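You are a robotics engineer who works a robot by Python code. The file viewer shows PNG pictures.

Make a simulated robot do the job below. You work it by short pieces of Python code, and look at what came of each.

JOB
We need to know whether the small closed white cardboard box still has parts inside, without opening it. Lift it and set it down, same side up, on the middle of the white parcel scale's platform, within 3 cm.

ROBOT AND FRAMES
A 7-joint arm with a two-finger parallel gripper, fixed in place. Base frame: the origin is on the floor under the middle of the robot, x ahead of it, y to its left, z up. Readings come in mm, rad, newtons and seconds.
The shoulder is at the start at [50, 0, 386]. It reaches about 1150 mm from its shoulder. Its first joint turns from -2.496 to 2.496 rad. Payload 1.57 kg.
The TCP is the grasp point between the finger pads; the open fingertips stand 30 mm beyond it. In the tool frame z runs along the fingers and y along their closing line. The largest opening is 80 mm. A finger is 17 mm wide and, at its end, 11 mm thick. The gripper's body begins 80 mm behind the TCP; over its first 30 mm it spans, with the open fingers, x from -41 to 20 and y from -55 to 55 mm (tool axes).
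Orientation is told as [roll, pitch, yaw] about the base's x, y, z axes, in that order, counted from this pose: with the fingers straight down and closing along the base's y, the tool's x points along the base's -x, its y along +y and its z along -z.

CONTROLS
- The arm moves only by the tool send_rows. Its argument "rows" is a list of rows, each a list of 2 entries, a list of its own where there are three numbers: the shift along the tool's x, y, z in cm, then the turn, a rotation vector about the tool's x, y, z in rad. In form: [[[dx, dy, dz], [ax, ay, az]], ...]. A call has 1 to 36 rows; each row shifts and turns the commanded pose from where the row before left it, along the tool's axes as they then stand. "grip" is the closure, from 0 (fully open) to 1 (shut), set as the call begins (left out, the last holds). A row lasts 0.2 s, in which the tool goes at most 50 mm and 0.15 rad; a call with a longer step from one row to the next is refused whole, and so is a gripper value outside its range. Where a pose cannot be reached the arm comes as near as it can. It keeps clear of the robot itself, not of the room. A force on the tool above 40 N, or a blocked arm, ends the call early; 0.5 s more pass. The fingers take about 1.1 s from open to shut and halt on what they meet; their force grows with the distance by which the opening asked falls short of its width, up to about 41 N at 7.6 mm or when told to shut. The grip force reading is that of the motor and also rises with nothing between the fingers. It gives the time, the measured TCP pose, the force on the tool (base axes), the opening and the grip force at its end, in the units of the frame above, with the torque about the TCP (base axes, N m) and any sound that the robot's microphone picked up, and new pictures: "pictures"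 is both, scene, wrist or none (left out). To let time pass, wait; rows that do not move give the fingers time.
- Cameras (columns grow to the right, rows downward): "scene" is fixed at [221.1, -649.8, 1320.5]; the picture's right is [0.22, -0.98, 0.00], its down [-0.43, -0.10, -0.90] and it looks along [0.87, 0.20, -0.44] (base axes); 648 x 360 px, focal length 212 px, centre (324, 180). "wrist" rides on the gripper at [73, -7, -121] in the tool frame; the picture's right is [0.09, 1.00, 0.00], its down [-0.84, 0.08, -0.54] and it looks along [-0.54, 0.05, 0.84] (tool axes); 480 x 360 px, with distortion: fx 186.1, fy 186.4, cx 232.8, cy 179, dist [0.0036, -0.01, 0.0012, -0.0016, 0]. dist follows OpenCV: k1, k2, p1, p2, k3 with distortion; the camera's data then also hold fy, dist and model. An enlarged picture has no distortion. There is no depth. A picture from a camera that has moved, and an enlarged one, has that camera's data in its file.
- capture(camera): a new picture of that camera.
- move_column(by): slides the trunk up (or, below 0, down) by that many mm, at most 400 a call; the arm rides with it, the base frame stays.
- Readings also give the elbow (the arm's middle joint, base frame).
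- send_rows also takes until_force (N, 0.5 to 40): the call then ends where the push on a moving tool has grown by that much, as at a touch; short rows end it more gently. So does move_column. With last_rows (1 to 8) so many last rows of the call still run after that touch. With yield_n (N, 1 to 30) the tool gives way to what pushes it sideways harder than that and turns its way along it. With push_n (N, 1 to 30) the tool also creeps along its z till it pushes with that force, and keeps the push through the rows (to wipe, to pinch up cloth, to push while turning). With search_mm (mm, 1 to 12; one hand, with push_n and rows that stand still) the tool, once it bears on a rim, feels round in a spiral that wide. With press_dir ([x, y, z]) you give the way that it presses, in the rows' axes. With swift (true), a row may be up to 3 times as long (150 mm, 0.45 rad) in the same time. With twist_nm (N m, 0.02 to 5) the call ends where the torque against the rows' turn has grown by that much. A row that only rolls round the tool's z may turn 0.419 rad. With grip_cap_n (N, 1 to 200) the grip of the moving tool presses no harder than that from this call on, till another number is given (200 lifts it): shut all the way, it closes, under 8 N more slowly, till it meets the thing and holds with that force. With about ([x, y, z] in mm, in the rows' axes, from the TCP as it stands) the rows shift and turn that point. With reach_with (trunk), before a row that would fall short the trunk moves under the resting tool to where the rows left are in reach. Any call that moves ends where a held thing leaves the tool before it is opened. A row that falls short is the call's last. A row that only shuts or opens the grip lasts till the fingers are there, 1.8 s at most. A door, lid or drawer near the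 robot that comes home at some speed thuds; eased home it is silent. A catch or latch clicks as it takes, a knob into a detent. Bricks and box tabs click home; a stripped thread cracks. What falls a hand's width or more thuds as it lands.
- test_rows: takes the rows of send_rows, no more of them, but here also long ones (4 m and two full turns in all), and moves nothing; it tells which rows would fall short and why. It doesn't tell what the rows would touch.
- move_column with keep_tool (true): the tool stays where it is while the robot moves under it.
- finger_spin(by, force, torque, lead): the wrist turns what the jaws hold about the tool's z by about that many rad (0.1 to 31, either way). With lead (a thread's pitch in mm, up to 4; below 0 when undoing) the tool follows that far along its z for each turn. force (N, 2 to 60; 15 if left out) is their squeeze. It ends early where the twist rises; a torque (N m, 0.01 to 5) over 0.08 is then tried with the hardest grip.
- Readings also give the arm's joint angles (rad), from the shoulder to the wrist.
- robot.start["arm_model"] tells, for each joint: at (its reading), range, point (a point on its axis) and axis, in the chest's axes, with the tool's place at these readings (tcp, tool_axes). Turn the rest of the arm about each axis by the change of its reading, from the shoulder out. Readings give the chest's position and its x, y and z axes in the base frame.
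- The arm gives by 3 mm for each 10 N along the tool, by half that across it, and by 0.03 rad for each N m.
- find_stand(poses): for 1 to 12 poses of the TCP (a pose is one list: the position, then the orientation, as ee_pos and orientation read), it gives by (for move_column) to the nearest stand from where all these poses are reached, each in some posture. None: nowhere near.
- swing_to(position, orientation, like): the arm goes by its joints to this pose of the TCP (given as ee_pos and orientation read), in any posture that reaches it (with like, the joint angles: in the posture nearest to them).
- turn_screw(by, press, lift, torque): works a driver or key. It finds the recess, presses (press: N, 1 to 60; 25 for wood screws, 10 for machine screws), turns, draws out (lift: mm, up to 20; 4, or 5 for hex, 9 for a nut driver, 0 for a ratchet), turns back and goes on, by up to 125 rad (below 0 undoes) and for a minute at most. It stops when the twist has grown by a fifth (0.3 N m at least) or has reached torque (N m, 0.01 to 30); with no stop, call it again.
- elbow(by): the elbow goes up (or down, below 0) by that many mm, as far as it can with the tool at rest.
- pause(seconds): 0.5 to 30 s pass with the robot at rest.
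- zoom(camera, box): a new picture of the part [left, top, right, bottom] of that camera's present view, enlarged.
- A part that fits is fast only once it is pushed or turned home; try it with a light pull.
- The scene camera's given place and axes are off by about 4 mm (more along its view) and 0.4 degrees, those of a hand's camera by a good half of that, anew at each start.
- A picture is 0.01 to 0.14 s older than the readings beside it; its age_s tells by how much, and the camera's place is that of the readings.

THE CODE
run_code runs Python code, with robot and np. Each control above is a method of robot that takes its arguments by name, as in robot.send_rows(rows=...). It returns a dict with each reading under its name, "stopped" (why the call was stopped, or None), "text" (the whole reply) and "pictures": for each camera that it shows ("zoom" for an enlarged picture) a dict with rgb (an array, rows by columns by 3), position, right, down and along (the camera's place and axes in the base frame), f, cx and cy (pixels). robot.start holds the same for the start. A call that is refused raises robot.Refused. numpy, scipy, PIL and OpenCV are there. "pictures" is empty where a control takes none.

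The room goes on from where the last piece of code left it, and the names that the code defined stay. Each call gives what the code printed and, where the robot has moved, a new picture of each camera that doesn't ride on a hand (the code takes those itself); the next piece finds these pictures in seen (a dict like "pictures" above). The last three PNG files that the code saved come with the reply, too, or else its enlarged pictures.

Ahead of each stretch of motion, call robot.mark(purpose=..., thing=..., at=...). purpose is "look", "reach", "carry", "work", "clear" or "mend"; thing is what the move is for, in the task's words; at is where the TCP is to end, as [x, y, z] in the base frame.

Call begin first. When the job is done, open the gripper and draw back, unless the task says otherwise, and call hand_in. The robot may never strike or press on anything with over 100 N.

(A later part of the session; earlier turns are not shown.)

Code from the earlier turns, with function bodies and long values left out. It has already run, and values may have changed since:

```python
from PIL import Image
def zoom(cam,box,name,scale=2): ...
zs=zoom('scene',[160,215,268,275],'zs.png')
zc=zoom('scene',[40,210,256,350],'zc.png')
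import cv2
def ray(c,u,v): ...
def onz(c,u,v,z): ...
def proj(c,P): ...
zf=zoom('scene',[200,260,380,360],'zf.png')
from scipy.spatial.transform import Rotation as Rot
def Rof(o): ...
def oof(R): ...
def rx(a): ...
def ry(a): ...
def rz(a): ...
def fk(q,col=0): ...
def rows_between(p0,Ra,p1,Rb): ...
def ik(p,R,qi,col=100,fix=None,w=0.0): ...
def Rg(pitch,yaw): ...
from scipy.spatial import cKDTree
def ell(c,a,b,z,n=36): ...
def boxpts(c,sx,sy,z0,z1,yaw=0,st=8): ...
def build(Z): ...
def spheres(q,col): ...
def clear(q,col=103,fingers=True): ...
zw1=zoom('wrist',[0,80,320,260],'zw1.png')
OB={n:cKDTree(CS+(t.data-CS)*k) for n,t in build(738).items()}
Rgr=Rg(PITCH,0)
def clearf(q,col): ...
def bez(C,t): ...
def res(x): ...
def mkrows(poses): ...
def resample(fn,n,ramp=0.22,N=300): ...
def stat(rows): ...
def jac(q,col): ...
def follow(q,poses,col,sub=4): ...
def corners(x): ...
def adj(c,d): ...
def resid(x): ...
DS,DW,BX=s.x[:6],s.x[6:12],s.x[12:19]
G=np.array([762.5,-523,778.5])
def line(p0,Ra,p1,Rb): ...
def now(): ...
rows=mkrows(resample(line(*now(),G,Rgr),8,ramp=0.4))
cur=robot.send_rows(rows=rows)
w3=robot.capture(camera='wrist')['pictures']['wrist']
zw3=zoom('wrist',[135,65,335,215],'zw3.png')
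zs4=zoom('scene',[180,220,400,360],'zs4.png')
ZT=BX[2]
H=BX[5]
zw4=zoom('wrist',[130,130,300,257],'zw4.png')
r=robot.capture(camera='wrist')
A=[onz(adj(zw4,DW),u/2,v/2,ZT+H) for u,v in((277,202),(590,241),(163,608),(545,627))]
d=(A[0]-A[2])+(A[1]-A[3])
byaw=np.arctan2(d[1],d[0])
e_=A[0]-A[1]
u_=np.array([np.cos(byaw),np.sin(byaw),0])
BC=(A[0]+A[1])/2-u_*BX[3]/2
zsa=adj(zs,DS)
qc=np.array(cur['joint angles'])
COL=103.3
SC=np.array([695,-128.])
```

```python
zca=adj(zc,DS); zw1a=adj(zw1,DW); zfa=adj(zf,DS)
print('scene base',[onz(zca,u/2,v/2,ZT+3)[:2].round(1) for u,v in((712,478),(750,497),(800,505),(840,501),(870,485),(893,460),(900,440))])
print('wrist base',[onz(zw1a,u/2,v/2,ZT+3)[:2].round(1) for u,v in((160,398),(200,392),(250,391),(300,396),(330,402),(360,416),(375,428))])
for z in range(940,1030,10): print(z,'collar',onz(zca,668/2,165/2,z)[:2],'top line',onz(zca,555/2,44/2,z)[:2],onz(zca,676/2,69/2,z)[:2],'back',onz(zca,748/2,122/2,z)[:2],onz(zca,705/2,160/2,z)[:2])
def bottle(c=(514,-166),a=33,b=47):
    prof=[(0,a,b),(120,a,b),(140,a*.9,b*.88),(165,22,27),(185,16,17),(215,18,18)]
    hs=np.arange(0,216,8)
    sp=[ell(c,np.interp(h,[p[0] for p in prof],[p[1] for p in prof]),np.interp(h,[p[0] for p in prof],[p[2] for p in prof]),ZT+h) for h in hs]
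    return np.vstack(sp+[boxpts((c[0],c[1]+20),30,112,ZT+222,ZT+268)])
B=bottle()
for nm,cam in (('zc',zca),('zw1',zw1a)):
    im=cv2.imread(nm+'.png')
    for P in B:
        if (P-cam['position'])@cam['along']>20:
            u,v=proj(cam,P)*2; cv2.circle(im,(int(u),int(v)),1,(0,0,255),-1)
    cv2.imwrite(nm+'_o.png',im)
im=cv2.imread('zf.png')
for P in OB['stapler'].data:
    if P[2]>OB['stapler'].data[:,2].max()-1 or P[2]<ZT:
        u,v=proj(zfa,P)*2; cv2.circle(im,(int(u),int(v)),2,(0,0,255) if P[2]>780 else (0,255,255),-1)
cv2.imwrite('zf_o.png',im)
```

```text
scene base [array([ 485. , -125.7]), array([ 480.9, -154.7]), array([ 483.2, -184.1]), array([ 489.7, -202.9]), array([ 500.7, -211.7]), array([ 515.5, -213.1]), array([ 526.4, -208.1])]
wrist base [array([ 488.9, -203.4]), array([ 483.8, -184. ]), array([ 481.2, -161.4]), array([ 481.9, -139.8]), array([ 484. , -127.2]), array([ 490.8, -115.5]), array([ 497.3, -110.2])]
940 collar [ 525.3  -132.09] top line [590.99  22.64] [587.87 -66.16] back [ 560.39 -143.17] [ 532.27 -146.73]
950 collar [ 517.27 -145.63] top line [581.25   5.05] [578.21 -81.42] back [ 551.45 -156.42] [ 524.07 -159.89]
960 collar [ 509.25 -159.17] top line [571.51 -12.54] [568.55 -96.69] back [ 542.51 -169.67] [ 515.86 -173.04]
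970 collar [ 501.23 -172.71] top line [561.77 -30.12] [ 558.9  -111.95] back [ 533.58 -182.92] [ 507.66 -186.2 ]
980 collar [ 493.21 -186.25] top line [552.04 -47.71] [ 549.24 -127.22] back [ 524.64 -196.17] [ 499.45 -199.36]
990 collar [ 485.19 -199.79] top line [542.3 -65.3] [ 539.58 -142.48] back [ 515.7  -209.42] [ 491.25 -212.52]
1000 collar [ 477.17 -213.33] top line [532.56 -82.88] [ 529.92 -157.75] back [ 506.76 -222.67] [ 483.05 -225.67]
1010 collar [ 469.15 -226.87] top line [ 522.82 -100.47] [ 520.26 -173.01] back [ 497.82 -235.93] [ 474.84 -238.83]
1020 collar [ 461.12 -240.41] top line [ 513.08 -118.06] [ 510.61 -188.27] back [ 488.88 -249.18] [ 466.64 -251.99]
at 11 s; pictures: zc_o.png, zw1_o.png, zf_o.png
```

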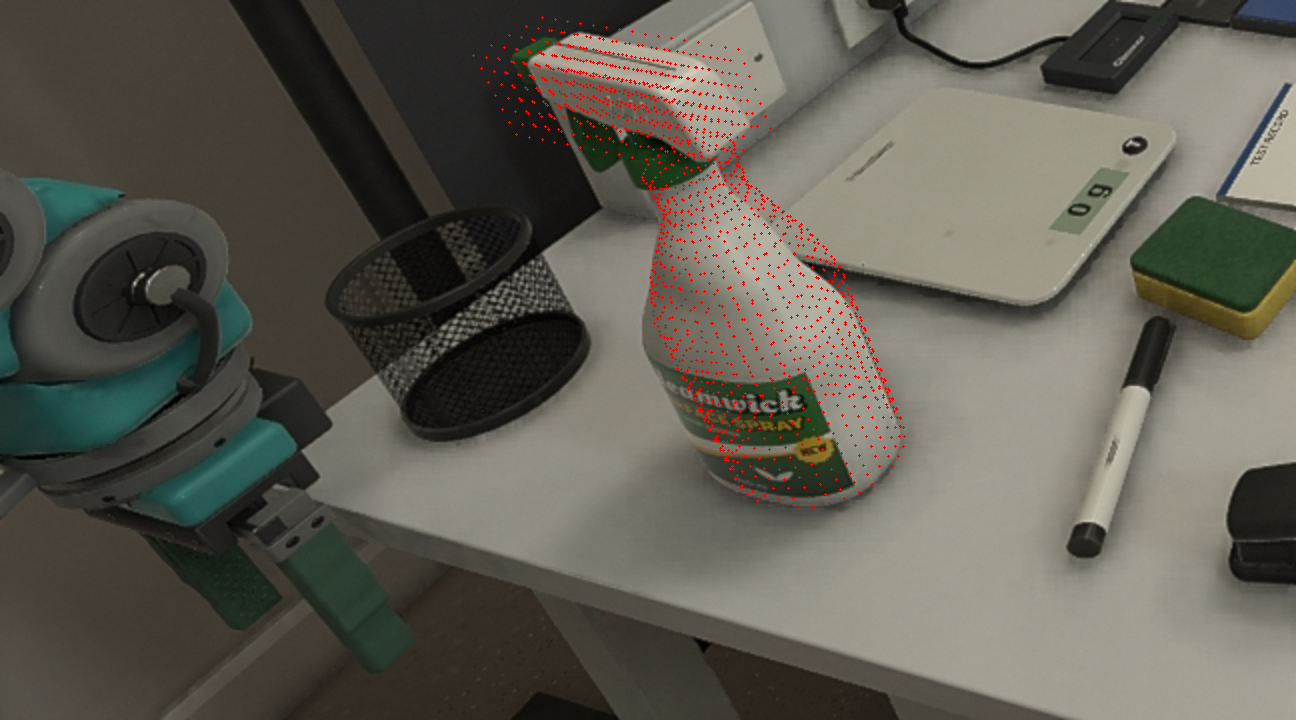

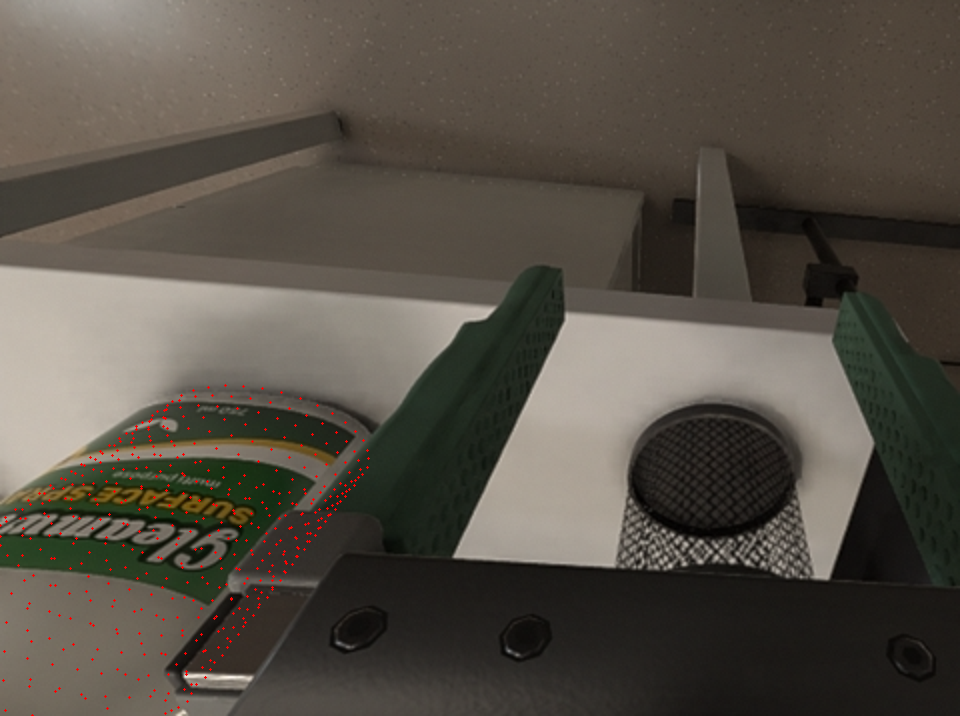

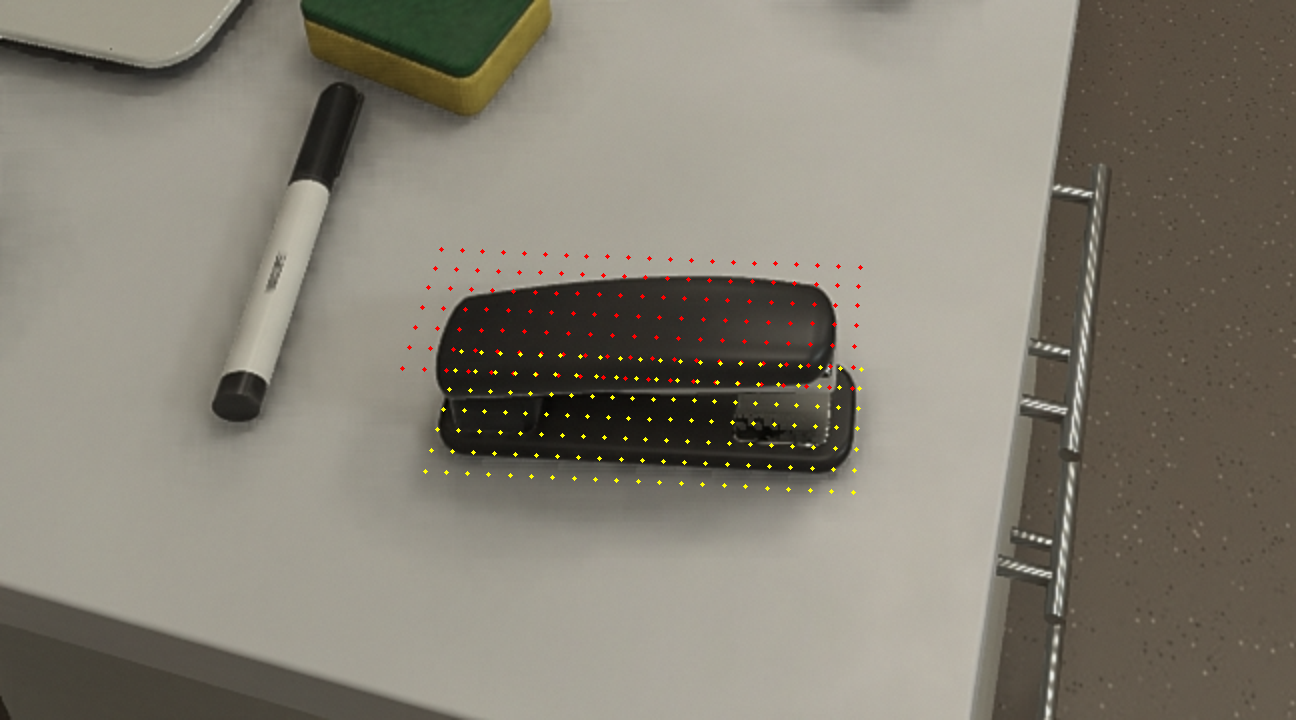

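```python
def bottle(c=(513,-161),a=32,b=54):
    prof=[(0,a,b),(115,a,b),(135,a*.88,b*.82),(160,22,28),(180,17,18),(220,18,19)]
    hs=np.arange(0,222,8)
    sp=[ell(c,np.interp(h,[p[0] for p in prof],[p[1] for p in prof]),np.interp(h,[p[0] for p in prof],[p[2] for p in prof]),ZT+h) for h in hs]
    return np.vstack(sp+[boxpts((c[0],-153),30,116,ZT+218,ZT+245),boxpts((c[0],-146),30,104,ZT+245,ZT+270)])
OB['spray']=cKDTree(bottle())
SC=np.array([699,-129.])
for pt in (-0.8,-0.85,-0.9):
    for off in (-30,-20,-10):
        Pg=BC+u_*off; Pg[2]=781.5
        q,e=follow(qc,[(Pg,Rg(pt,byaw))],COL,sub=8)[-1]
        print(pt,off,'grasp',q,round(e,1),clear(q,COL,False)['stapler'])
        for yaw in (1.05,1.12,1.18):
            Pp=np.array([SC[0]+off*np.cos(yaw),SC[1]+off*np.sin(yaw),800])
            o=[]
            for q3 in (0.15,0.05,-0.05,-0.15):
                q2,e=ik(Pp,Rg(pt,yaw),q,COL,fix=(2,q3))
                o.append((q3,float(round(e,1)),float(round(q2[5],2)),clear(q2,COL,False)['spray']))
            print('      place',yaw,o)
```

```text
-0.8 -30 grasp [0.59 0.3  0.17 0.09 0.37 0.44 2.29] 0.0 20
      place 1.05 [(0.15, 0.0, 0.61, 24), (0.05, 0.0, 0.6, 25), (-0.05, 0.0, 0.6, 26), (-0.15, 0.0, 0.6, 29)]
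      place 1.12 [(0.15, 0.0, 0.65, 23), (0.05, 0.0, 0.64, 27), (-0.05, 0.0, 0.63, 30), (-0.15, 0.0, 0.63, 35)]
      place 1.18 [(0.15, 2.7, 0.68, 22), (0.05, 0.0, 0.67, 27), (-0.05, 0.0, 0.67, 33), (-0.15, 0.0, 0.67, 46)]
-0.8 -20 grasp [0.59 0.31 0.16 0.07 0.39 0.45 2.32] 0.0 27
      place 1.05 [(0.15, 0.0, 0.61, 16), (0.05, 0.0, 0.6, 17), (-0.05, 0.0, 0.6, 18), (-0.15, 0.0, 0.6, 21)]
      place 1.12 [(0.15, 0.0, 0.65, 15), (0.05, 0.0, 0.63, 18), (-0.05, 0.0, 0.63, 22), (-0.15, 0.0, 0.63, 27)]
      place 1.18 [(0.15, 1.0, 0.68, 14), (0.05, 0.0, 0.67, 19), (-0.05, 0.0, 0.66, 25), (-0.15, 0.0, 0.66, 36)]
-0.8 -10 grasp [0.6  0.33 0.15 0.05 0.41 0.46 2.35] 0.0 33
      place 1.05 [(0.15, 0.0, 0.6, 8), (0.05, 0.0, 0.59, 9), (-0.05, 0.0, 0.59, 10), (-0.15, 0.0, 0.59, 13)]
      place 1.12 [(0.15, 0.0, 0.64, 7), (0.05, 0.0, 0.63, 10), (-0.05, 0.0, 0.62, 13), (-0.15, 0.0, 0.62, 18)]
      place 1.18 [(0.15, 0.0, 0.68, 7), (0.05, 0.0, 0.66, 11), (-0.05, 0.0, 0.65, 17), (-0.15, 0.0, 0.65, 27)]
-0.85 -30 grasp [0.56 0.28 0.2  0.11 0.39 0.41 2.24] 0.0 15
      place 1.05 [(0.15, 0.0, 0.6, 32), (0.05, 0.0, 0.59, 33), (-0.05, 0.0, 0.59, 34), (-0.15, 0.0, 0.6, 36)]
      place 1.12 [(0.15, 0.0, 0.64, 31), (0.05, 0.0, 0.63, 34), (-0.05, 0.0, 0.63, 37), (-0.15, 0.0, 0.62, 42)]
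      place 1.18 [(0.15, 0.0, 0.68, 31), (0.05, 0.0, 0.66, 35), (-0.05, 0.0, 0.66, 40), (-0.15, 0.0, 0.66, 51)]
-0.85 -20 grasp [0.56 0.3  0.19 0.1  0.4  0.42 2.26] 0.0 23
      place 1.05 [(0.15, 0.0, 0.6, 24), (0.05, 0.0, 0.59, 25), (-0.05, 0.0, 0.59, 26), (-0.15, 0.0, 0.59, 28)]
      place 1.12 [(0.15, 0.0, 0.64, 24), (0.05, 0.0, 0.63, 26), (-0.05, 0.0, 0.62, 29), (-0.15, 0.0, 0.62, 33)]
      place 1.18 [(0.15, 0.0, 0.67, 23), (0.05, 0.0, 0.66, 27), (-0.05, 0.0, 0.65, 32), (-0.15, 0.0, 0.65, 41)]
-0.85 -10 grasp [0.57 0.31 0.18 0.08 0.42 0.43 2.28] 0.0 26
      place 1.05 [(0.15, 0.0, 0.59, 16), (0.05, 0.0, 0.59, 17), (-0.05, 0.0, 0.58, 18), (-0.15, 0.0, 0.59, 19)]
      place 1.12 [(0.15, 0.0, 0.63, 16), (0.05, 0.0, 0.62, 18), (-0.05, 0.0, 0.62, 20), (-0.15, 0.0, 0.62, 25)]
      place 1.18 [(0.15, 0.0, 0.67, 15), (0.05, 0.0, 0.65, 19), (-0.05, 0.0, 0.64, 24), (-0.15, 0.0, 0.64, 33)]
-0.9 -30 grasp [0.54 0.27 0.22 0.14 0.41 0.38 2.18] 0.0 10
      place 1.05 [(0.15, 0.0, 0.59, 40), (0.05, 0.0, 0.59, 40), (-0.05, 0.0, 0.59, 41), (-0.15, 0.0, 0.59, 42)]
      place 1.12 [(0.15, 0.0, 0.63, 39), (0.05, 0.0, 0.62, 41), (-0.05, 0.0, 0.62, 44), (-0.15, 0.0, 0.62, 48)]
      place 1.18 [(0.15, 0.0, 0.67, 39), (0.05, 0.0, 0.66, 43), (-0.05, 0.0, 0.65, 47), (-0.15, 0.0, 0.65, 56)]
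-0.9 -20 grasp [0.54 0.28 0.21 0.12 0.42 0.39 2.2 ] 0.0 18
      place 1.05 [(0.15, 0.0, 0.59, 32), (0.05, 0.0, 0.58, 32), (-0.05, 0.0, 0.58, 32), (-0.15, 0.0, 0.58, 34)]
      place 1.12 [(0.15, 0.0, 0.63, 32), (0.05, 0.0, 0.62, 34), (-0.05, 0.0, 0.61, 36), (-0.15, 0.0, 0.61, 39)]
      place 1.18 [(0.15, 0.0, 0.66, 31), (0.05, 0.0, 0.65, 35), (-0.05, 0.0, 0.64, 39), (-0.15, 0.0, 0.64, 47)]
-0.9 -10 grasp [0.54 0.3  0.2  0.11 0.43 0.4  2.23] 0.0 19
      place 1.05 [(0.15, 0.0, 0.58, 24), (0.05, 0.0, 0.58, 24), (-0.05, 0.0, 0.58, 24), (-0.15, 0.0, 0.58, 26)]
      place 1.12 [(0.15, 0.0, 0.62, 24), (0.05, 0.0, 0.61, 25), (-0.05, 0.0, 0.61, 27), (-0.15, 0.0, 0.61, 31)]
      place 1.18 [(0.15, 0.0, 0.66, 24), (0.05, 0.0, 0.64, 27), (-0.05, 0.0, 0.64, 31), (-0.15, 0.0, 0.63, 38)]
at 11 s; pictures: none, as the robot has not moved
```

```python
PITCH=-0.88; OFF=-22
G2=BC+u_*OFF; G2[2]=782; R2=Rg(PITCH,byaw)
p0,Ra=now()
ln=line(p0,Ra,G2,R2)
Cp=[p0,p0+[0,3,18],np.array([p0[0]-12,-501,p0[2]+16]),G2+[12,-1,14],G2]
fn=lambda t:(bez(Cp,t),ln(min(1,1-(1-t)**1.6))[1])
poses=resample(fn,10,ramp=0.35)
for (p_,R_),(q,e) in zip(poses,follow(qc,poses,COL)):
    yb=BC[1]+(p_[0]+15-BC[0])*np.tan(byaw)
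    print(p_,'side off',round(p_[1]-yb,1),'body z',round((p_+R_@[-41,0,-80])[2],1),'tip z',round((p_+R_@[-8.5,0,30])[2],1),round(e,1),clear(q,COL,False))
rows=mkrows(poses); print(stat(rows),robot.test_rows(rows=rows)['text'])
```

```text
[ 765.3 -521.   779.3] side off -16.8 body z 783.3 tip z 757.1 0.1 {'spray': 141, 'stapler': 21, 'table': 32, 'cup': 276, 'sponge': 109, 'scale': 213}
[ 765.23 -520.57  781.33] side off -16.3 body z 786.0 tip z 758.9 1.6 {'spray': 140, 'stapler': 23, 'table': 29, 'cup': 276, 'sponge': 108, 'scale': 212}
[ 764.09 -518.59  786.27] side off -14.4 body z 793.1 tip z 763.4 4.2 {'spray': 137, 'stapler': 28, 'table': 34, 'cup': 275, 'sponge': 106, 'scale': 210}
[ 758.99 -514.31  791.13] side off -10.5 body z 800.9 tip z 767.5 4.3 {'spray': 135, 'stapler': 35, 'table': 50, 'cup': 273, 'sponge': 104, 'scale': 214}
[ 748.84 -509.36  793.61] side off -6.1 body z 806.1 tip z 769.4 0.0 {'spray': 135, 'stapler': 39, 'table': 60, 'cup': 274, 'sponge': 104, 'scale': 216}
[ 736.01 -505.33  794.13] side off -2.9 body z 808.7 tip z 769.5 0.0 {'spray': 138, 'stapler': 38, 'table': 63, 'cup': 277, 'sponge': 101, 'scale': 213}
[ 721.92 -502.34  793.39] side off -0.8 body z 809.7 tip z 768.4 0.0 {'spray': 145, 'stapler': 35, 'table': 64, 'cup': 279, 'sponge': 98, 'scale': 210}
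[ 707.26 -500.22  791.5 ] side off 0.4 body z 809.2 tip z 766.2 0.0 {'spray': 148, 'stapler': 31, 'table': 63, 'cup': 282, 'sponge': 95, 'scale': 207}
[ 693.97 -498.92  788.33] side off 0.8 body z 807.0 tip z 762.8 0.0 {'spray': 151, 'stapler': 27, 'table': 61, 'cup': 285, 'sponge': 93, 'scale': 205}
[ 685.24 -498.3   784.31] side off 0.9 body z 803.6 tip z 758.7 0.0 {'spray': 154, 'stapler': 22, 'table': 58, 'cup': 286, 'sponge': 91, 'scale': 203}
[ 682.6  -498.11  782.  ] side off 0.9 body z 801.4 tip z 756.3 0.0 {'spray': 155, 'stapler': 18, 'table': 56, 'cup': 287, 'sponge': 90, 'scale': 202}
(np.float64(1.4930338825606952), np.float64(0.03492548760190161)) every row is in reach
at 11 s; pictures: scene
```

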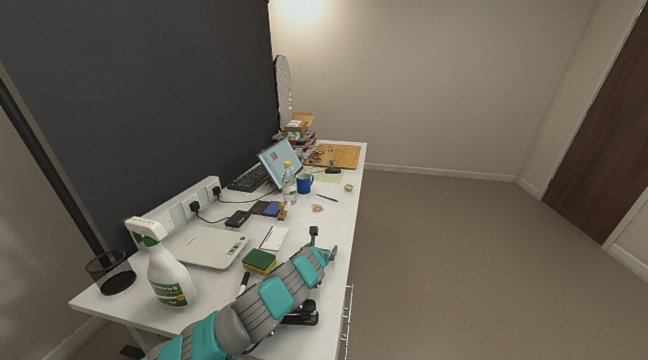

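```python
Cp=[p0,p0+[-5,3,18],np.array([p0[0]-20,-501,p0[2]+16]),G2+[12,-1,14],G2]
fn=lambda t:(bez(Cp,t),ln(t*t*(3-2*t))[1])
poses=resample(fn,9,ramp=0.35)
F=follow(qc,poses,COL); ms=min(clear(q,COL,False)['stapler'] for q,e in F); me=max(e for q,e in F); print(ms,me)
rows=mkrows(poses)
if ms>=17 and me<1.5:
    robot.mark(purpose='mend',thing='small closed white cardboard box',at=list(map(float,G2)))
    cur=robot.send_rows(rows=rows)
    print(cur['text'])
    w5=robot.capture(camera='wrist')['pictures']['wrist']
    Image.fromarray(w5['rgb']).resize((960,720),Image.BICUBIC).save('w5.png')
    zw5=zoom('wrist',[115,70,355,250],'zw5.png')
    print([proj(adj(zw5,DW),c)*2 for c in corners([BC[0],BC[1],*BX[2:6],byaw])])
    zs7=zoom('scene',[180,220,400,360],'zs7.png')
```

```text
18 0.18977062116641874
clock: 13.5
ee_pos: [682.9, -499.3, 780.2]
orientation: [0.006, 0.888, 3.084]
wrist_force: [-0.5, -0.5, 1.2]
ft_torque: [0.02, 0.01, -0.02]
opening: 79.9
grip_force: 0.0
joint angles: [0.67, 0.276, 0.133, 0.145, 0.504, 0.375, 2.199]
elbow: [311.6, -312.9, 939.2]
joints allow a turn about the tool's z of: [0.698, -5.061]
trunk travel left (down, up): [-208.0, 2.0]
chest position: [1.1, -1.6, 572.9]
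chest axes: [[1.0, 0.0, -0.0017], [0.0, 1.0, 0.0015], [0.0017, -0.0015, 1.0]]
zw5.png {'position': array([ 634.3, -489.2,  912.7]), 'right': array([-0.01, -1.  ,  0.08]), 'down': array([-0.95, -0.02, -0.31]), 'along': array([ 0.31, -0.07, -0.95]), 'f': 369.3, 'cx': 234.5, 'cy': 217.6, 'age_s': 0.121} (358, 480, 3)
[array([336.7 , 546.51]), array([568.08, 562.45]), array([575.55,  58.83]), array([393.94,  39.41]), array([351.14, 571.78]), array([537.09, 584.26])]
zs7.png {'position': array([ 221.1, -649.8, 1320.5]), 'right': array([ 0.22, -0.98,  0.  ]), 'down': array([-0.43, -0.1 , -0.9 ]), 'along': array([ 0.87,  0.2 , -0.44]), 'f': 545.0, 'cx': 411.4, 'cy': -102.9, 'age_s': 0.112} (360, 648, 3)
at 13 s; pictures: scene, w5.png, zw5.png, zs7.png
```

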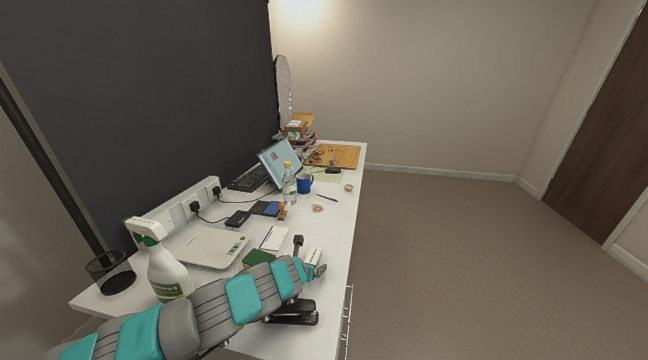

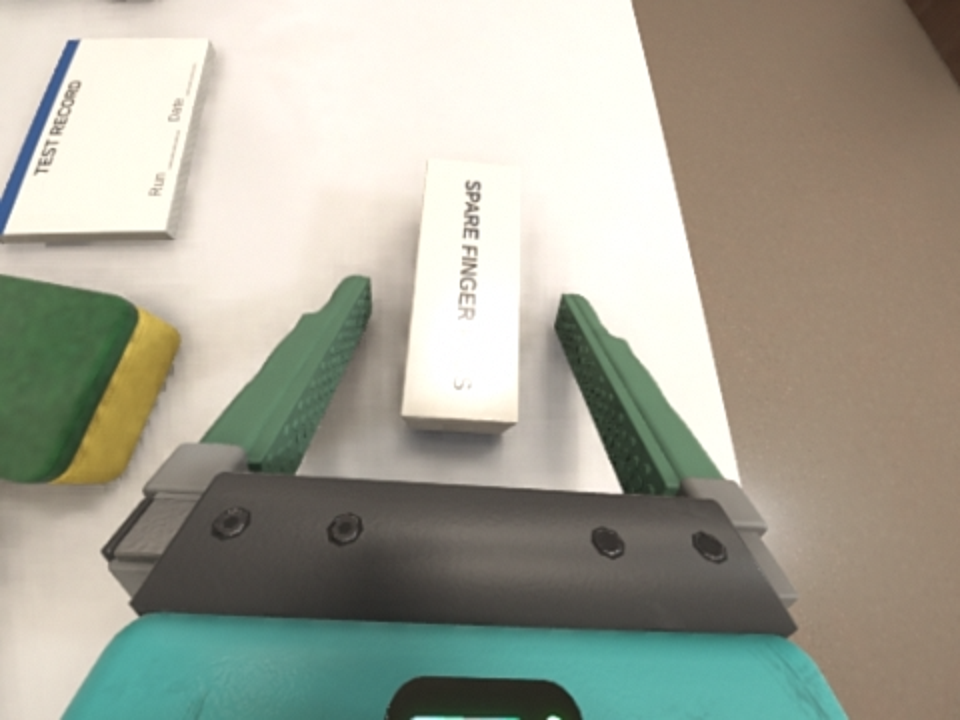

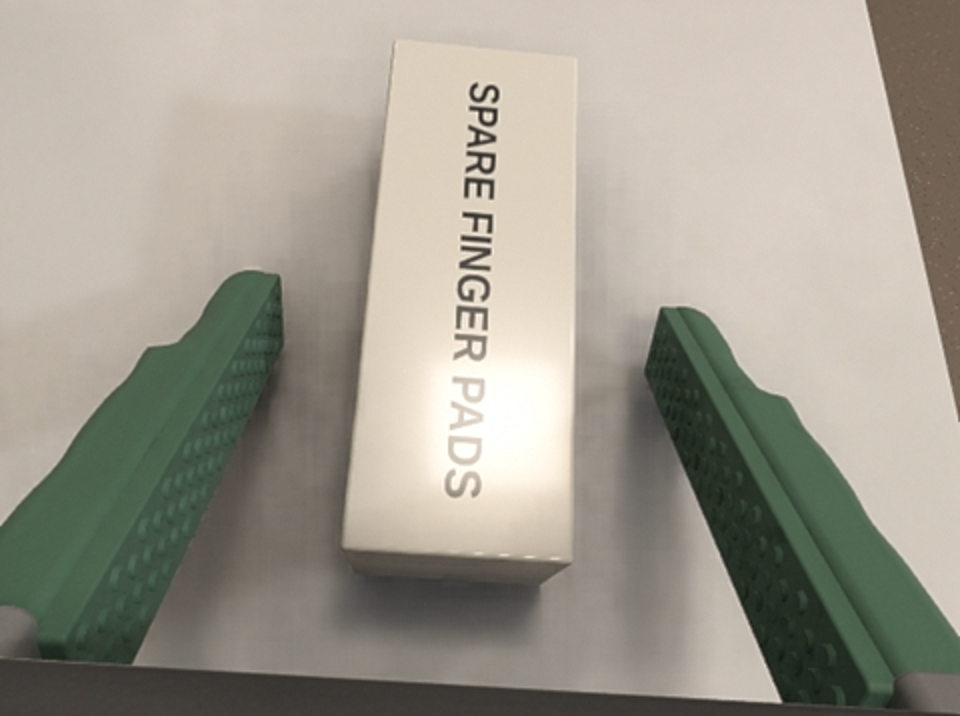

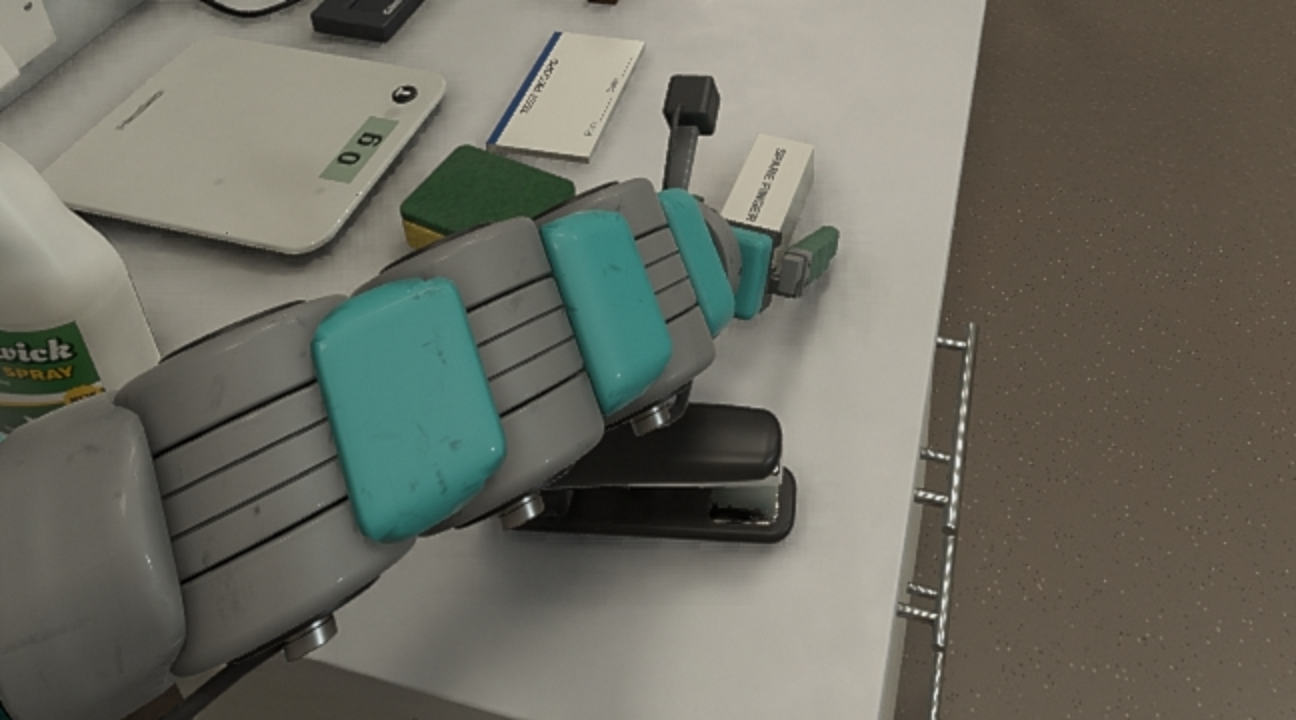

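```python
robot.mark(purpose='reach',thing='small closed white cardboard box',at=list(map(float,cur['ee_pos'])))
cur=robot.send_rows(rows=[[[0,0,0],[0,0,0]]],grip=1,grip_cap_n=15)
print(cur['text'])
zw6=zoom('wrist',[115,70,355,250],'zw6.png')
print([proj(adj(zw6,DW),c)*2 for c in corners([BC[0],BC[1],*BX[2:6],byaw])])
```

```text
clock: 17.0
ee_pos: [683.0, -499.1, 780.3]
orientation: [-0.002, 0.895, 3.074]
wrist_force: [-0.8, -0.8, 1.3]
mean force: [0.06, -0.01, 0.09]
ft_torque: [0.04, -0.05, 0.03]
opening: 39.4
grip_force: 12.3
joint angles: [0.667, 0.276, 0.136, 0.143, 0.508, 0.377, 2.199]
elbow: [311.3, -313.9, 937.3]
joints allow a turn about the tool's z of: [0.698, -5.061]
trunk travel left (down, up): [-208.0, 2.0]
chest position: [1.0, -1.5, 572.9]
chest axes: [[1.0, -0.0001, -0.0015], [0.0001, 1.0, 0.0015], [0.0015, -0.0015, 1.0]]
zw6.png {'position': array([ 635.5, -490.3,  912.1]), 'right': array([-0.01, -1.  ,  0.07]), 'down': array([-0.95, -0.01, -0.31]), 'along': array([ 0.31, -0.07, -0.95]), 'f': 369.3, 'cx': 234.5, 'cy': 217.6, 'age_s': 0.136} (358, 480, 3)
[array([334.72, 555.52]), array([568.25, 570.74]), array([574.55,  62.42]), array([391.8 ,  44.32]), array([350.75, 579.58]), array([538.09, 591.51])]
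at 17 s; pictures: scene, zw6.png
```

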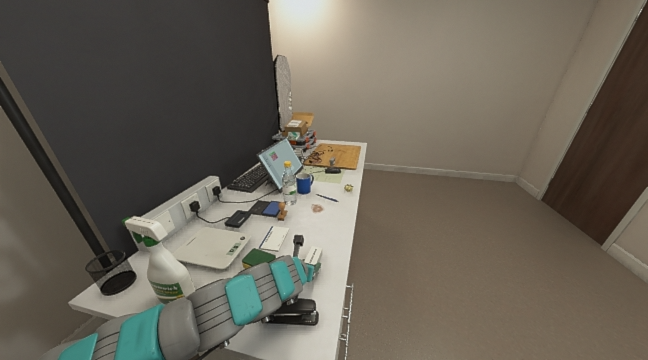

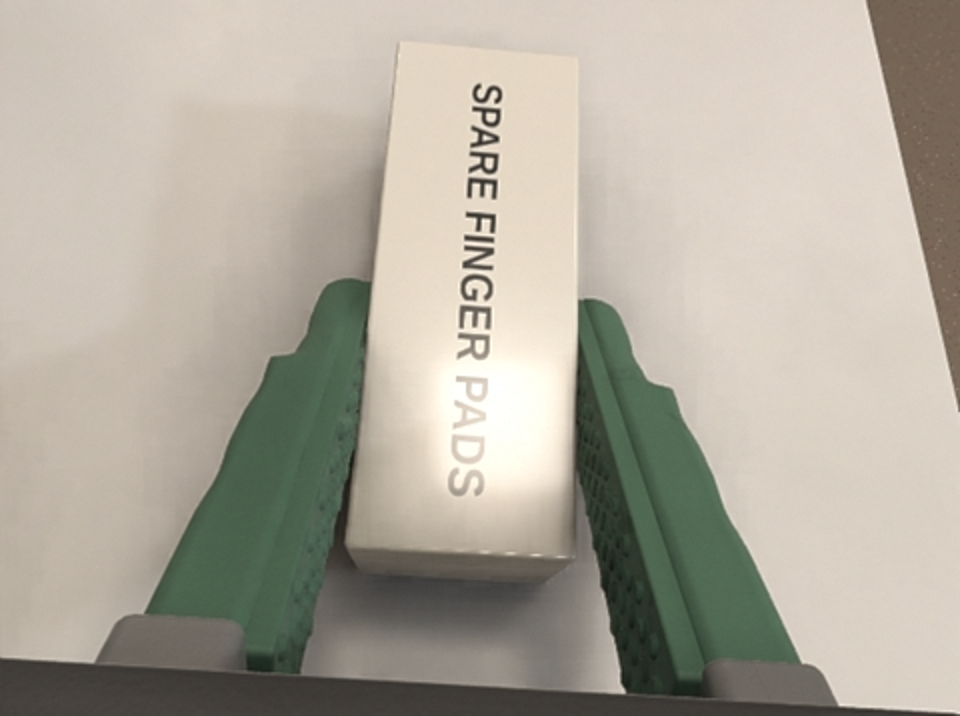

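```python
pg,Rgp=now(); qc=np.array(cur['joint angles']); COL=102.5
print('sponge',[onz(adj(zs4,DS),u/2,v/2,ZT+30)[:2] for u,v in((400,208),(467,145),(578,182),(520,255))])
YAW=1.12; SC=np.array([703,-130.])
R3=Rg(-0.888,YAW)
HOV=np.array([SC[0]+OFF*np.cos(YAW),SC[1]+OFF*np.sin(YAW),815])
lnR=line(pg,Rgp,HOV,R3)
Cp=[pg,pg+[0,0,75],pg+[10,60,75],np.array([715,-330,840.]),np.array([715,-200,845.]),HOV+[4,-14,22],HOV]
def fn(t):
    p=bez(Cp,t); s=np.clip((p[1]-pg[1])/(HOV[1]-pg[1]),0,1)
    return p,lnR(s)[1]
poses=resample(fn,22,ramp=0.3)
bl=[Rgp.T@(np.array([BC[0],BC[1],ZT])+rz(byaw)@[sx*54.5,sy*20,0]-pg) for sx in np.linspace(-1,1,9) for sy in(-1,1)]
for (p_,R_),(q,e) in zip(poses,follow(qc,poses,COL)):
    Bp=np.array([p_+R_@b for b in bl])
    print(p_.round(),q,round(e,1),clear(q,COL),'box-sponge',int(OB['sponge'].query(Bp)[0].min()))
rows=mkrows(poses); print(stat(rows),robot.test_rows(rows=rows)['text'])
```

```text
sponge [array([ 648.84, -279.92]), array([ 707.78, -293.67]), array([ 693.99, -380.54]), array([ 632.52, -370.53])]
[ 683. -499.  780.] [0.67 0.28 0.14 0.14 0.51 0.38 2.21] 0.0 {'spray': 154, 'stapler': 16, 'table': 7, 'cup': 273, 'sponge': 83, 'scale': 199} box-sponge 117
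[ 683. -499.  784.] [0.67 0.28 0.13 0.13 0.51 0.38 2.21] 0.0 {'spray': 154, 'stapler': 18, 'table': 11, 'cup': 273, 'sponge': 84, 'scale': 200} box-sponge 117
[ 683. -498.  795.] [0.67 0.28 0.13 0.12 0.51 0.4  2.24] 0.0 {'spray': 153, 'stapler': 26, 'table': 22, 'cup': 272, 'sponge': 85, 'scale': 200} box-sponge 116
[ 684. -492.  812.] [0.67 0.29 0.13 0.1  0.51 0.42 2.26] 0.0 {'spray': 151, 'stapler': 40, 'table': 38, 'cup': 271, 'sponge': 80, 'scale': 196} box-sponge 111
[ 686. -480.  826.] [0.66 0.29 0.13 0.08 0.52 0.44 2.26] 0.0 {'spray': 148, 'stapler': 54, 'table': 53, 'cup': 269, 'sponge': 71, 'scale': 186} box-sponge 101
[ 689. -462.  836.] [0.65 0.3  0.13 0.07 0.54 0.47 2.25] 0.0 {'spray': 145, 'stapler': 66, 'table': 62, 'cup': 267, 'sponge': 58, 'scale': 170} box-sponge 84
[ 692. -441.  841.] [0.64 0.3  0.13 0.07 0.57 0.48 2.21] 0.0 {'spray': 140, 'stapler': 75, 'table': 67, 'cup': 264, 'sponge': 46, 'scale': 151} box-sponge 65
[ 695. -420.  844.] [0.63 0.3  0.13 0.06 0.6  0.5  2.18] 0.0 {'spray': 136, 'stapler': 81, 'table': 70, 'cup': 262, 'sponge': 38, 'scale': 132} box-sponge 48
[ 698. -398.  845.] [0.62 0.3  0.13 0.06 0.62 0.52 2.14] 0.0 {'spray': 130, 'stapler': 85, 'table': 71, 'cup': 259, 'sponge': 37, 'scale': 113} box-sponge 35
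[ 700. -377.  845.] [0.6  0.3  0.13 0.06 0.64 0.53 2.1 ] 0.0 {'spray': 125, 'stapler': 87, 'table': 72, 'cup': 256, 'sponge': 37, 'scale': 95} box-sponge 32
[ 702. -355.  845.] [0.59 0.3  0.13 0.06 0.67 0.54 2.07] 0.0 {'spray': 118, 'stapler': 90, 'table': 72, 'cup': 253, 'sponge': 38, 'scale': 79} box-sponge 32
[ 704. -333.  845.] [0.57 0.3  0.13 0.06 0.69 0.56 2.04] 0.0 {'spray': 112, 'stapler': 92, 'table': 71, 'cup': 249, 'sponge': 37, 'scale': 65} box-sponge 31
[ 705. -312.  844.] [0.56 0.3  0.13 0.06 0.71 0.57 2.01] 0.0 {'spray': 104, 'stapler': 96, 'table': 71, 'cup': 245, 'sponge': 36, 'scale': 54} box-sponge 30
[ 706. -290.  843.] [0.55 0.3  0.13 0.05 0.74 0.59 1.98] 0.0 {'spray': 96, 'stapler': 100, 'table': 69, 'cup': 240, 'sponge': 40, 'scale': 50} box-sponge 30
[ 706. -268.  842.] [0.53 0.3  0.12 0.05 0.76 0.6  1.95] 0.0 {'spray': 88, 'stapler': 106, 'table': 68, 'cup': 235, 'sponge': 51, 'scale': 49} box-sponge 28
[ 706. -247.  841.] [0.52 0.31 0.12 0.05 0.78 0.62 1.92] 0.0 {'spray': 79, 'stapler': 114, 'table': 67, 'cup': 230, 'sponge': 54, 'scale': 47} box-sponge 27
[ 705. -225.  839.] [0.51 0.31 0.12 0.05 0.8  0.63 1.89] 0.0 {'spray': 69, 'stapler': 122, 'table': 65, 'cup': 225, 'sponge': 57, 'scale': 46} box-sponge 26
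[ 704. -204.  836.] [0.49 0.31 0.11 0.05 0.82 0.64 1.87] 0.0 {'spray': 59, 'stapler': 131, 'table': 63, 'cup': 219, 'sponge': 63, 'scale': 43} box-sponge 33
[ 702. -185.  833.] [0.48 0.31 0.11 0.05 0.83 0.65 1.83] 0.0 {'spray': 50, 'stapler': 139, 'table': 60, 'cup': 203, 'sponge': 69, 'scale': 40} box-sponge 46
[ 699. -169.  829.] [0.48 0.3  0.1  0.06 0.84 0.65 1.8 ] 0.0 {'spray': 42, 'stapler': 142, 'table': 55, 'cup': 189, 'sponge': 68, 'scale': 36} box-sponge 60
[ 696. -158.  823.] [0.47 0.3  0.1  0.07 0.83 0.65 1.76] 0.0 {'spray': 36, 'stapler': 141, 'table': 50, 'cup': 179, 'sponge': 64, 'scale': 30} box-sponge 70
[ 694. -152.  818.] [0.47 0.3  0.09 0.08 0.83 0.65 1.73] 0.0 {'spray': 33, 'stapler': 140, 'table': 44, 'cup': 173, 'sponge': 60, 'scale': 24} box-sponge 75
[ 693. -150.  815.] [0.47 0.29 0.09 0.09 0.83 0.64 1.72] 0.0 {'spray': 32, 'stapler': 138, 'table': 41, 'cup': 171, 'sponge': 58, 'scale': 22} box-sponge 77
(np.float64(2.1901629301332526), np.float64(0.07363061349249177)) every row is in reach
at 17 s; pictures: scene
```

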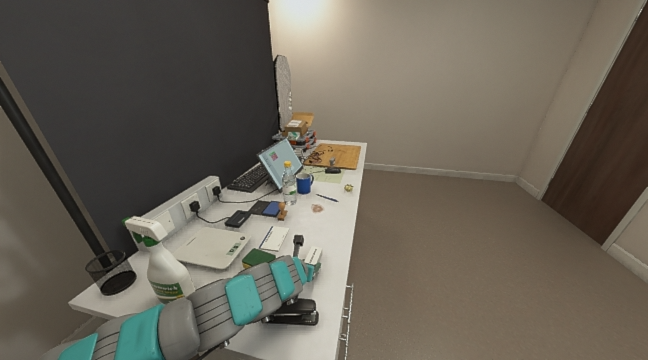

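```python
rows=mkrows(resample(fn,20,ramp=0.3))
robot.mark(purpose='carry',thing='small closed white cardboard box',at=[float(HOV[0]),float(HOV[1]),798.0])
cur=robot.send_rows(rows=rows)
print(cur['text']); print(clear(np.array(cur['joint angles']),COL))
w7=robot.capture(camera='wrist')['pictures']['wrist']
Image.fromarray(w7['rgb']).resize((960,720),Image.BICUBIC).save('w7.png')
zw7=zoom('wrist',[115,70,355,250],'zw7.png')
zs8=zoom('scene',[100,180,370,340],'zs8.png')
```

```text
clock: 21.3
ee_pos: [691.2, -148.7, 812.4]
orientation: [-0.001, 0.885, -2.021]
wrist_force: [0.3, 0.1, -0.1]
ft_torque: [0.01, 0.01, 0.01]
opening: 39.4
grip_force: 12.2
joint angles: [0.419, 0.284, 0.122, 0.094, 0.775, 0.642, 1.695]
elbow: [383.4, -234.0, 947.4]
joints allow a turn about the tool's z of: [1.222, -4.712]
trunk travel left (down, up): [-208.0, 2.0]
chest position: [1.4, -1.1, 572.9]
chest axes: [[1.0, 0.0, -0.0023], [0.0, 1.0, 0.0006], [0.0023, -0.0006, 1.0]]
{'spray': 32, 'stapler': 141, 'table': 44, 'cup': 167, 'sponge': 62, 'scale': 24}
zw7.png {'position': array([ 664.3, -188.6,  944.8]), 'right': array([ 0.92, -0.38,  0.07]), 'down': array([-0.34, -0.89, -0.3 ]), 'along': array([ 0.18,  0.26, -0.95]), 'f': 369.3, 'cx': 234.5, 'cy': 217.6, 'age_s': 0.134} (358, 480, 3)
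zs8.png {'position': array([ 221.1, -649.8, 1320.5]), 'right': array([ 0.22, -0.98,  0.  ]), 'down': array([-0.43, -0.1 , -0.9 ]), 'along': array([ 0.87,  0.2 , -0.44]), 'f': 476.9, 'cx': 524.2, 'cy': 0.0, 'age_s': 0.124} (360, 648, 3)
at 21 s; pictures: scene, w7.png, zw7.png, zs8.png
```

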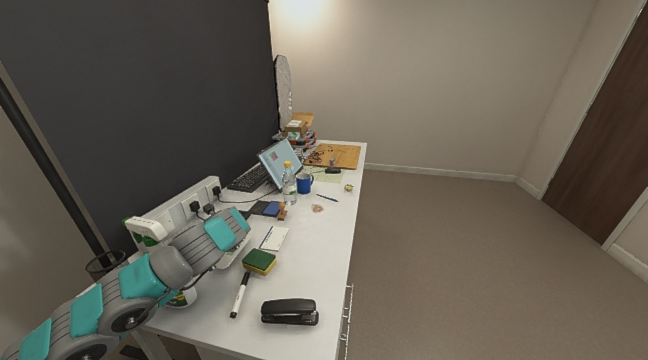

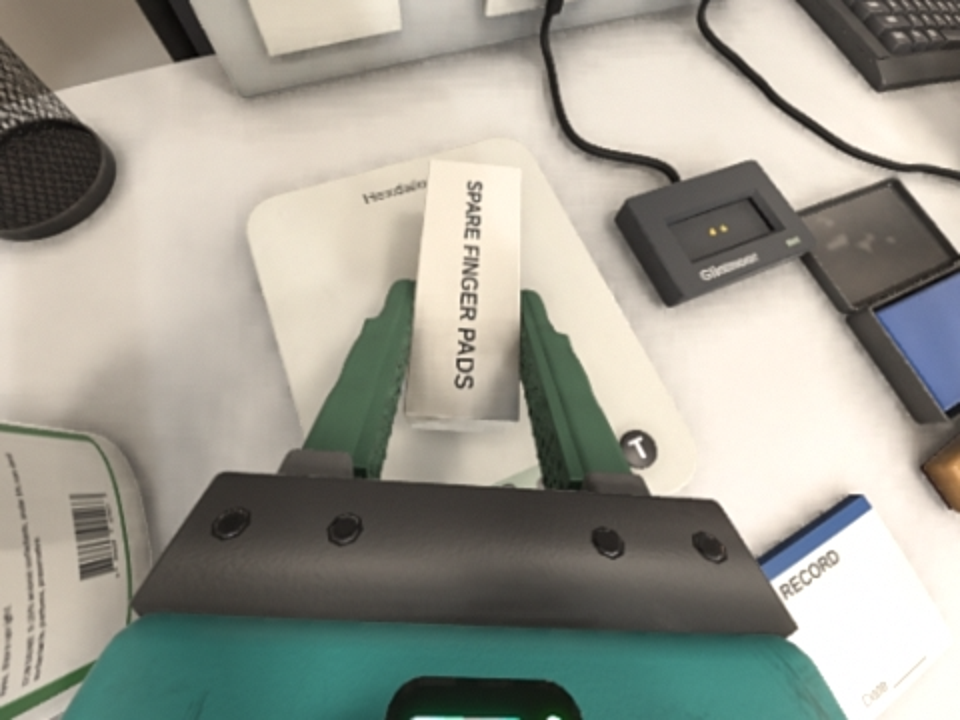

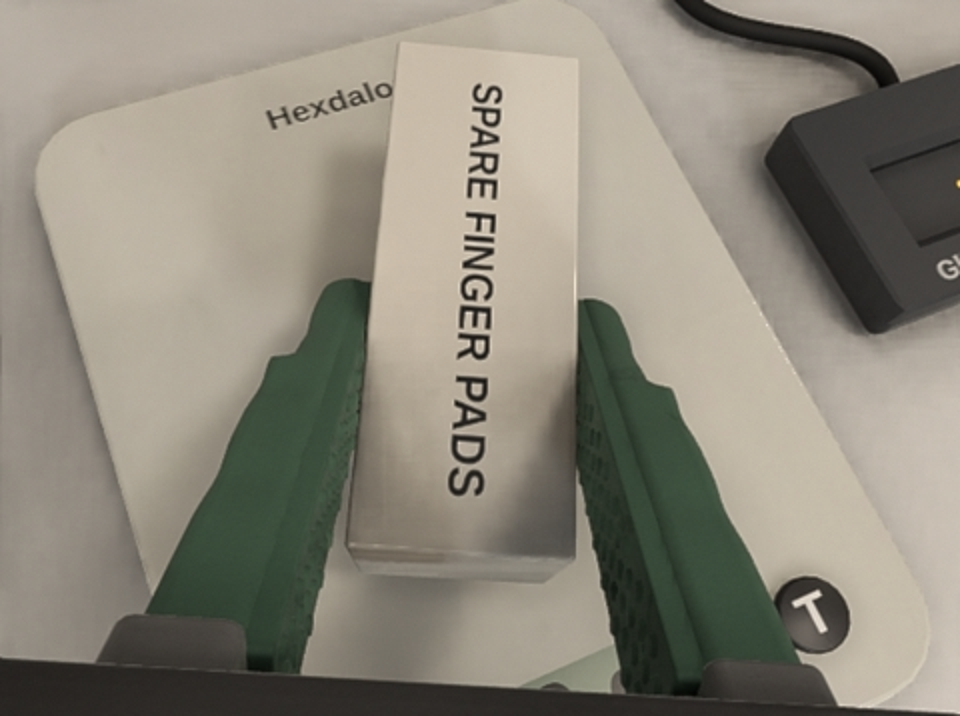

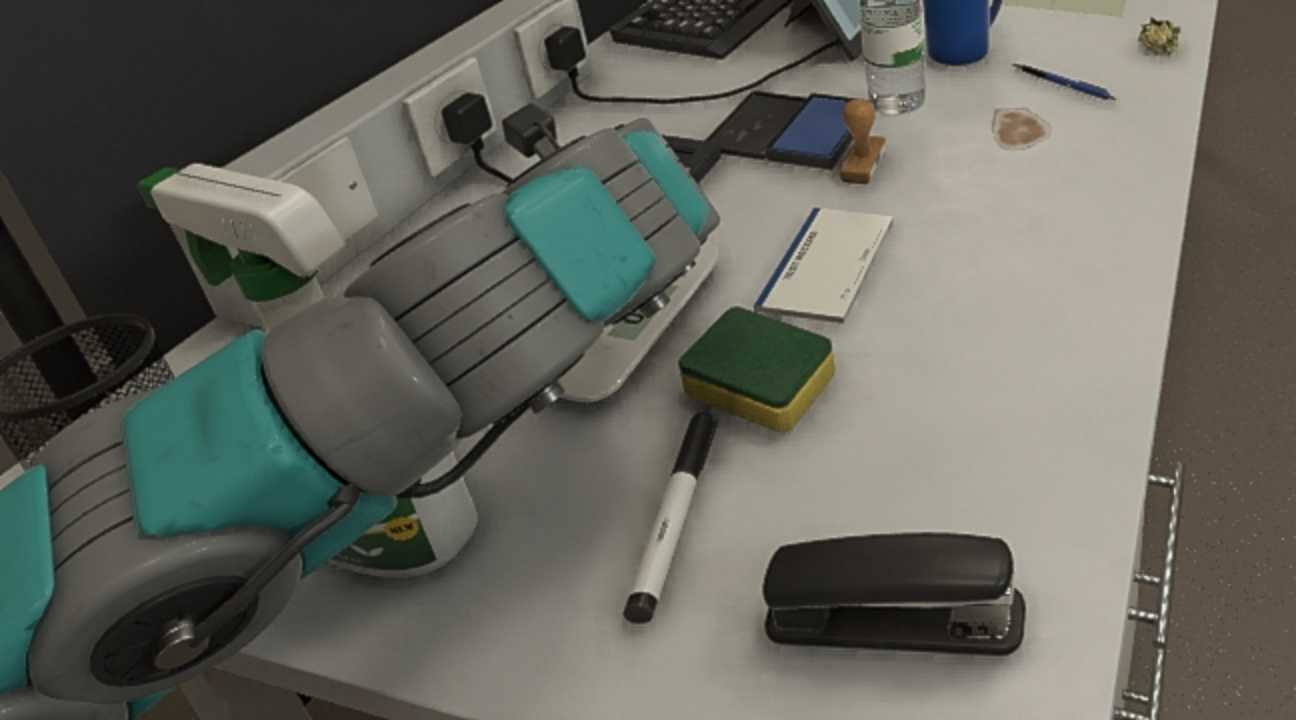

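```python
zw7a=adj(zw7,DW)
def tri(c1,a,c2,b):
    o1,d1=ray(c1,a[0]/2,a[1]/2); o2,d2=ray(c2,b[0]/2,b[1]/2)
    t=np.linalg.lstsq(np.c_[d1,-d2],o2-o1,rcond=None)[0]; P1=o1+t[0]*d1;P2=o2+t[1]*d2
    return (P1+P2)/2,np.linalg.norm(P1-P2)
print('T',tri(zw7a,(813,614),zsa,(991,277)))
print('H top-left',tri(zw7a,(264,110),zsa,(319,355)),'H bottom-left',tri(zw7a,(271,132),zsa,(336,362)))
for zt in (765,769,773):
    print(zt,[onz(zw7a,u/2,v/2,zt)[:2].round(1) for u,v in((40,210),(148,590),(90,116),(500,4),(612,50),(905,565),(880,698))])
p,R=now(); bc=Rgp.T@(np.array([BC[0]+1,BC[1]-0.7,ZT])-pg); print('box bottom centre',p+R@bc,'up',R@Rgp.T@[0,0,1])
```

```text
T (array([ 753.6 , -215.31,  770.61]), np.float64(1.6735516196491749))
H top-left (array([677.52, -38.98, 771.76]), np.float64(1.152673466673404)) H bottom-left (array([677.11, -45.26, 770.61]), np.float64(1.5663928329921795))
765 [array([613.5, -45.6]), array([ 613.3, -152.1]), array([632.7, -20.3]), array([757.8, -18.8]), array([783.5, -46.1]), array([ 783.6, -214.3]), array([ 760.8, -238.4])]
769 [array([614.6, -48.9]), array([ 614.4, -153. ]), array([633.4, -24.2]), array([755.6, -22.7]), array([780.7, -49.4]), array([ 780.8, -213.8]), array([ 758.6, -237.3])]
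773 [array([615.7, -52.2]), array([ 615.6, -153.9]), array([634.1, -28.1]), array([753.5, -26.7]), array([778. , -52.7]), array([ 778.1, -213.3]), array([ 756.4, -236.2])]
box bottom centre [ 700.53 -128.45  783.25] up [0.   0.01 1.  ]
at 21 s; pictures: none, as the robot has not moved
```

```python
p,R=now()
rows=[[list(map(float,R.T@[0,0,-d/10])),[0,0,0]] for d in (3.5,3.5,2.5,1.7,1.2,1,0.8,0.8)]
robot.mark(purpose='carry',thing='small closed white cardboard box',at=[float(p[0]),float(p[1]),799.5])
cur=robot.send_rows(rows=rows,until_force=3)
print(cur['text'])
zw8=zoom('wrist',[115,70,355,250],'zw8.png')
zs9=zoom('scene',[180,215,288,275],'zs9.png')
```

```text
clock: 23.1
ee_pos: [690.6, -149.9, 799.2]
orientation: [-0.004, 0.884, -2.023]
wrist_force: [-0.3, -0.4, -1.5]
ft_torque: [-0.01, -0.01, -0.01]
opening: 39.4
grip_force: 12.2
joint angles: [0.424, 0.278, 0.12, 0.115, 0.756, 0.628, 1.651]
elbow: [384.0, -233.7, 947.5]
joints allow a turn about the tool's z of: [1.222, -4.712]
trunk travel left (down, up): [-208.0, 2.0]
chest position: [1.4, -1.1, 572.9]
chest axes: [[1.0, 0.0, -0.0023], [0.0, 1.0, 0.0007], [0.0023, -0.0007, 1.0]]
zw8.png {'position': array([ 663.6, -189.8,  930.9]), 'right': array([ 0.92, -0.38,  0.07]), 'down': array([-0.34, -0.89, -0.3 ]), 'along': array([ 0.18,  0.26, -0.95]), 'f': 369.3, 'cx': 234.5, 'cy': 217.6, 'age_s': 0.133} (358, 480, 3)
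zs9.png {'position': array([ 221.1, -649.8, 1320.5]), 'right': array([ 0.22, -0.98,  0.  ]), 'down': array([-0.43, -0.1 , -0.9 ]), 'along': array([ 0.87,  0.2 , -0.44]), 'f': 1271.6, 'cx': 864.0, 'cy': -210.0, 'age_s': 0.123} (360, 648, 3)
at 23 s; pictures: scene, zw8.png, zs9.png
```

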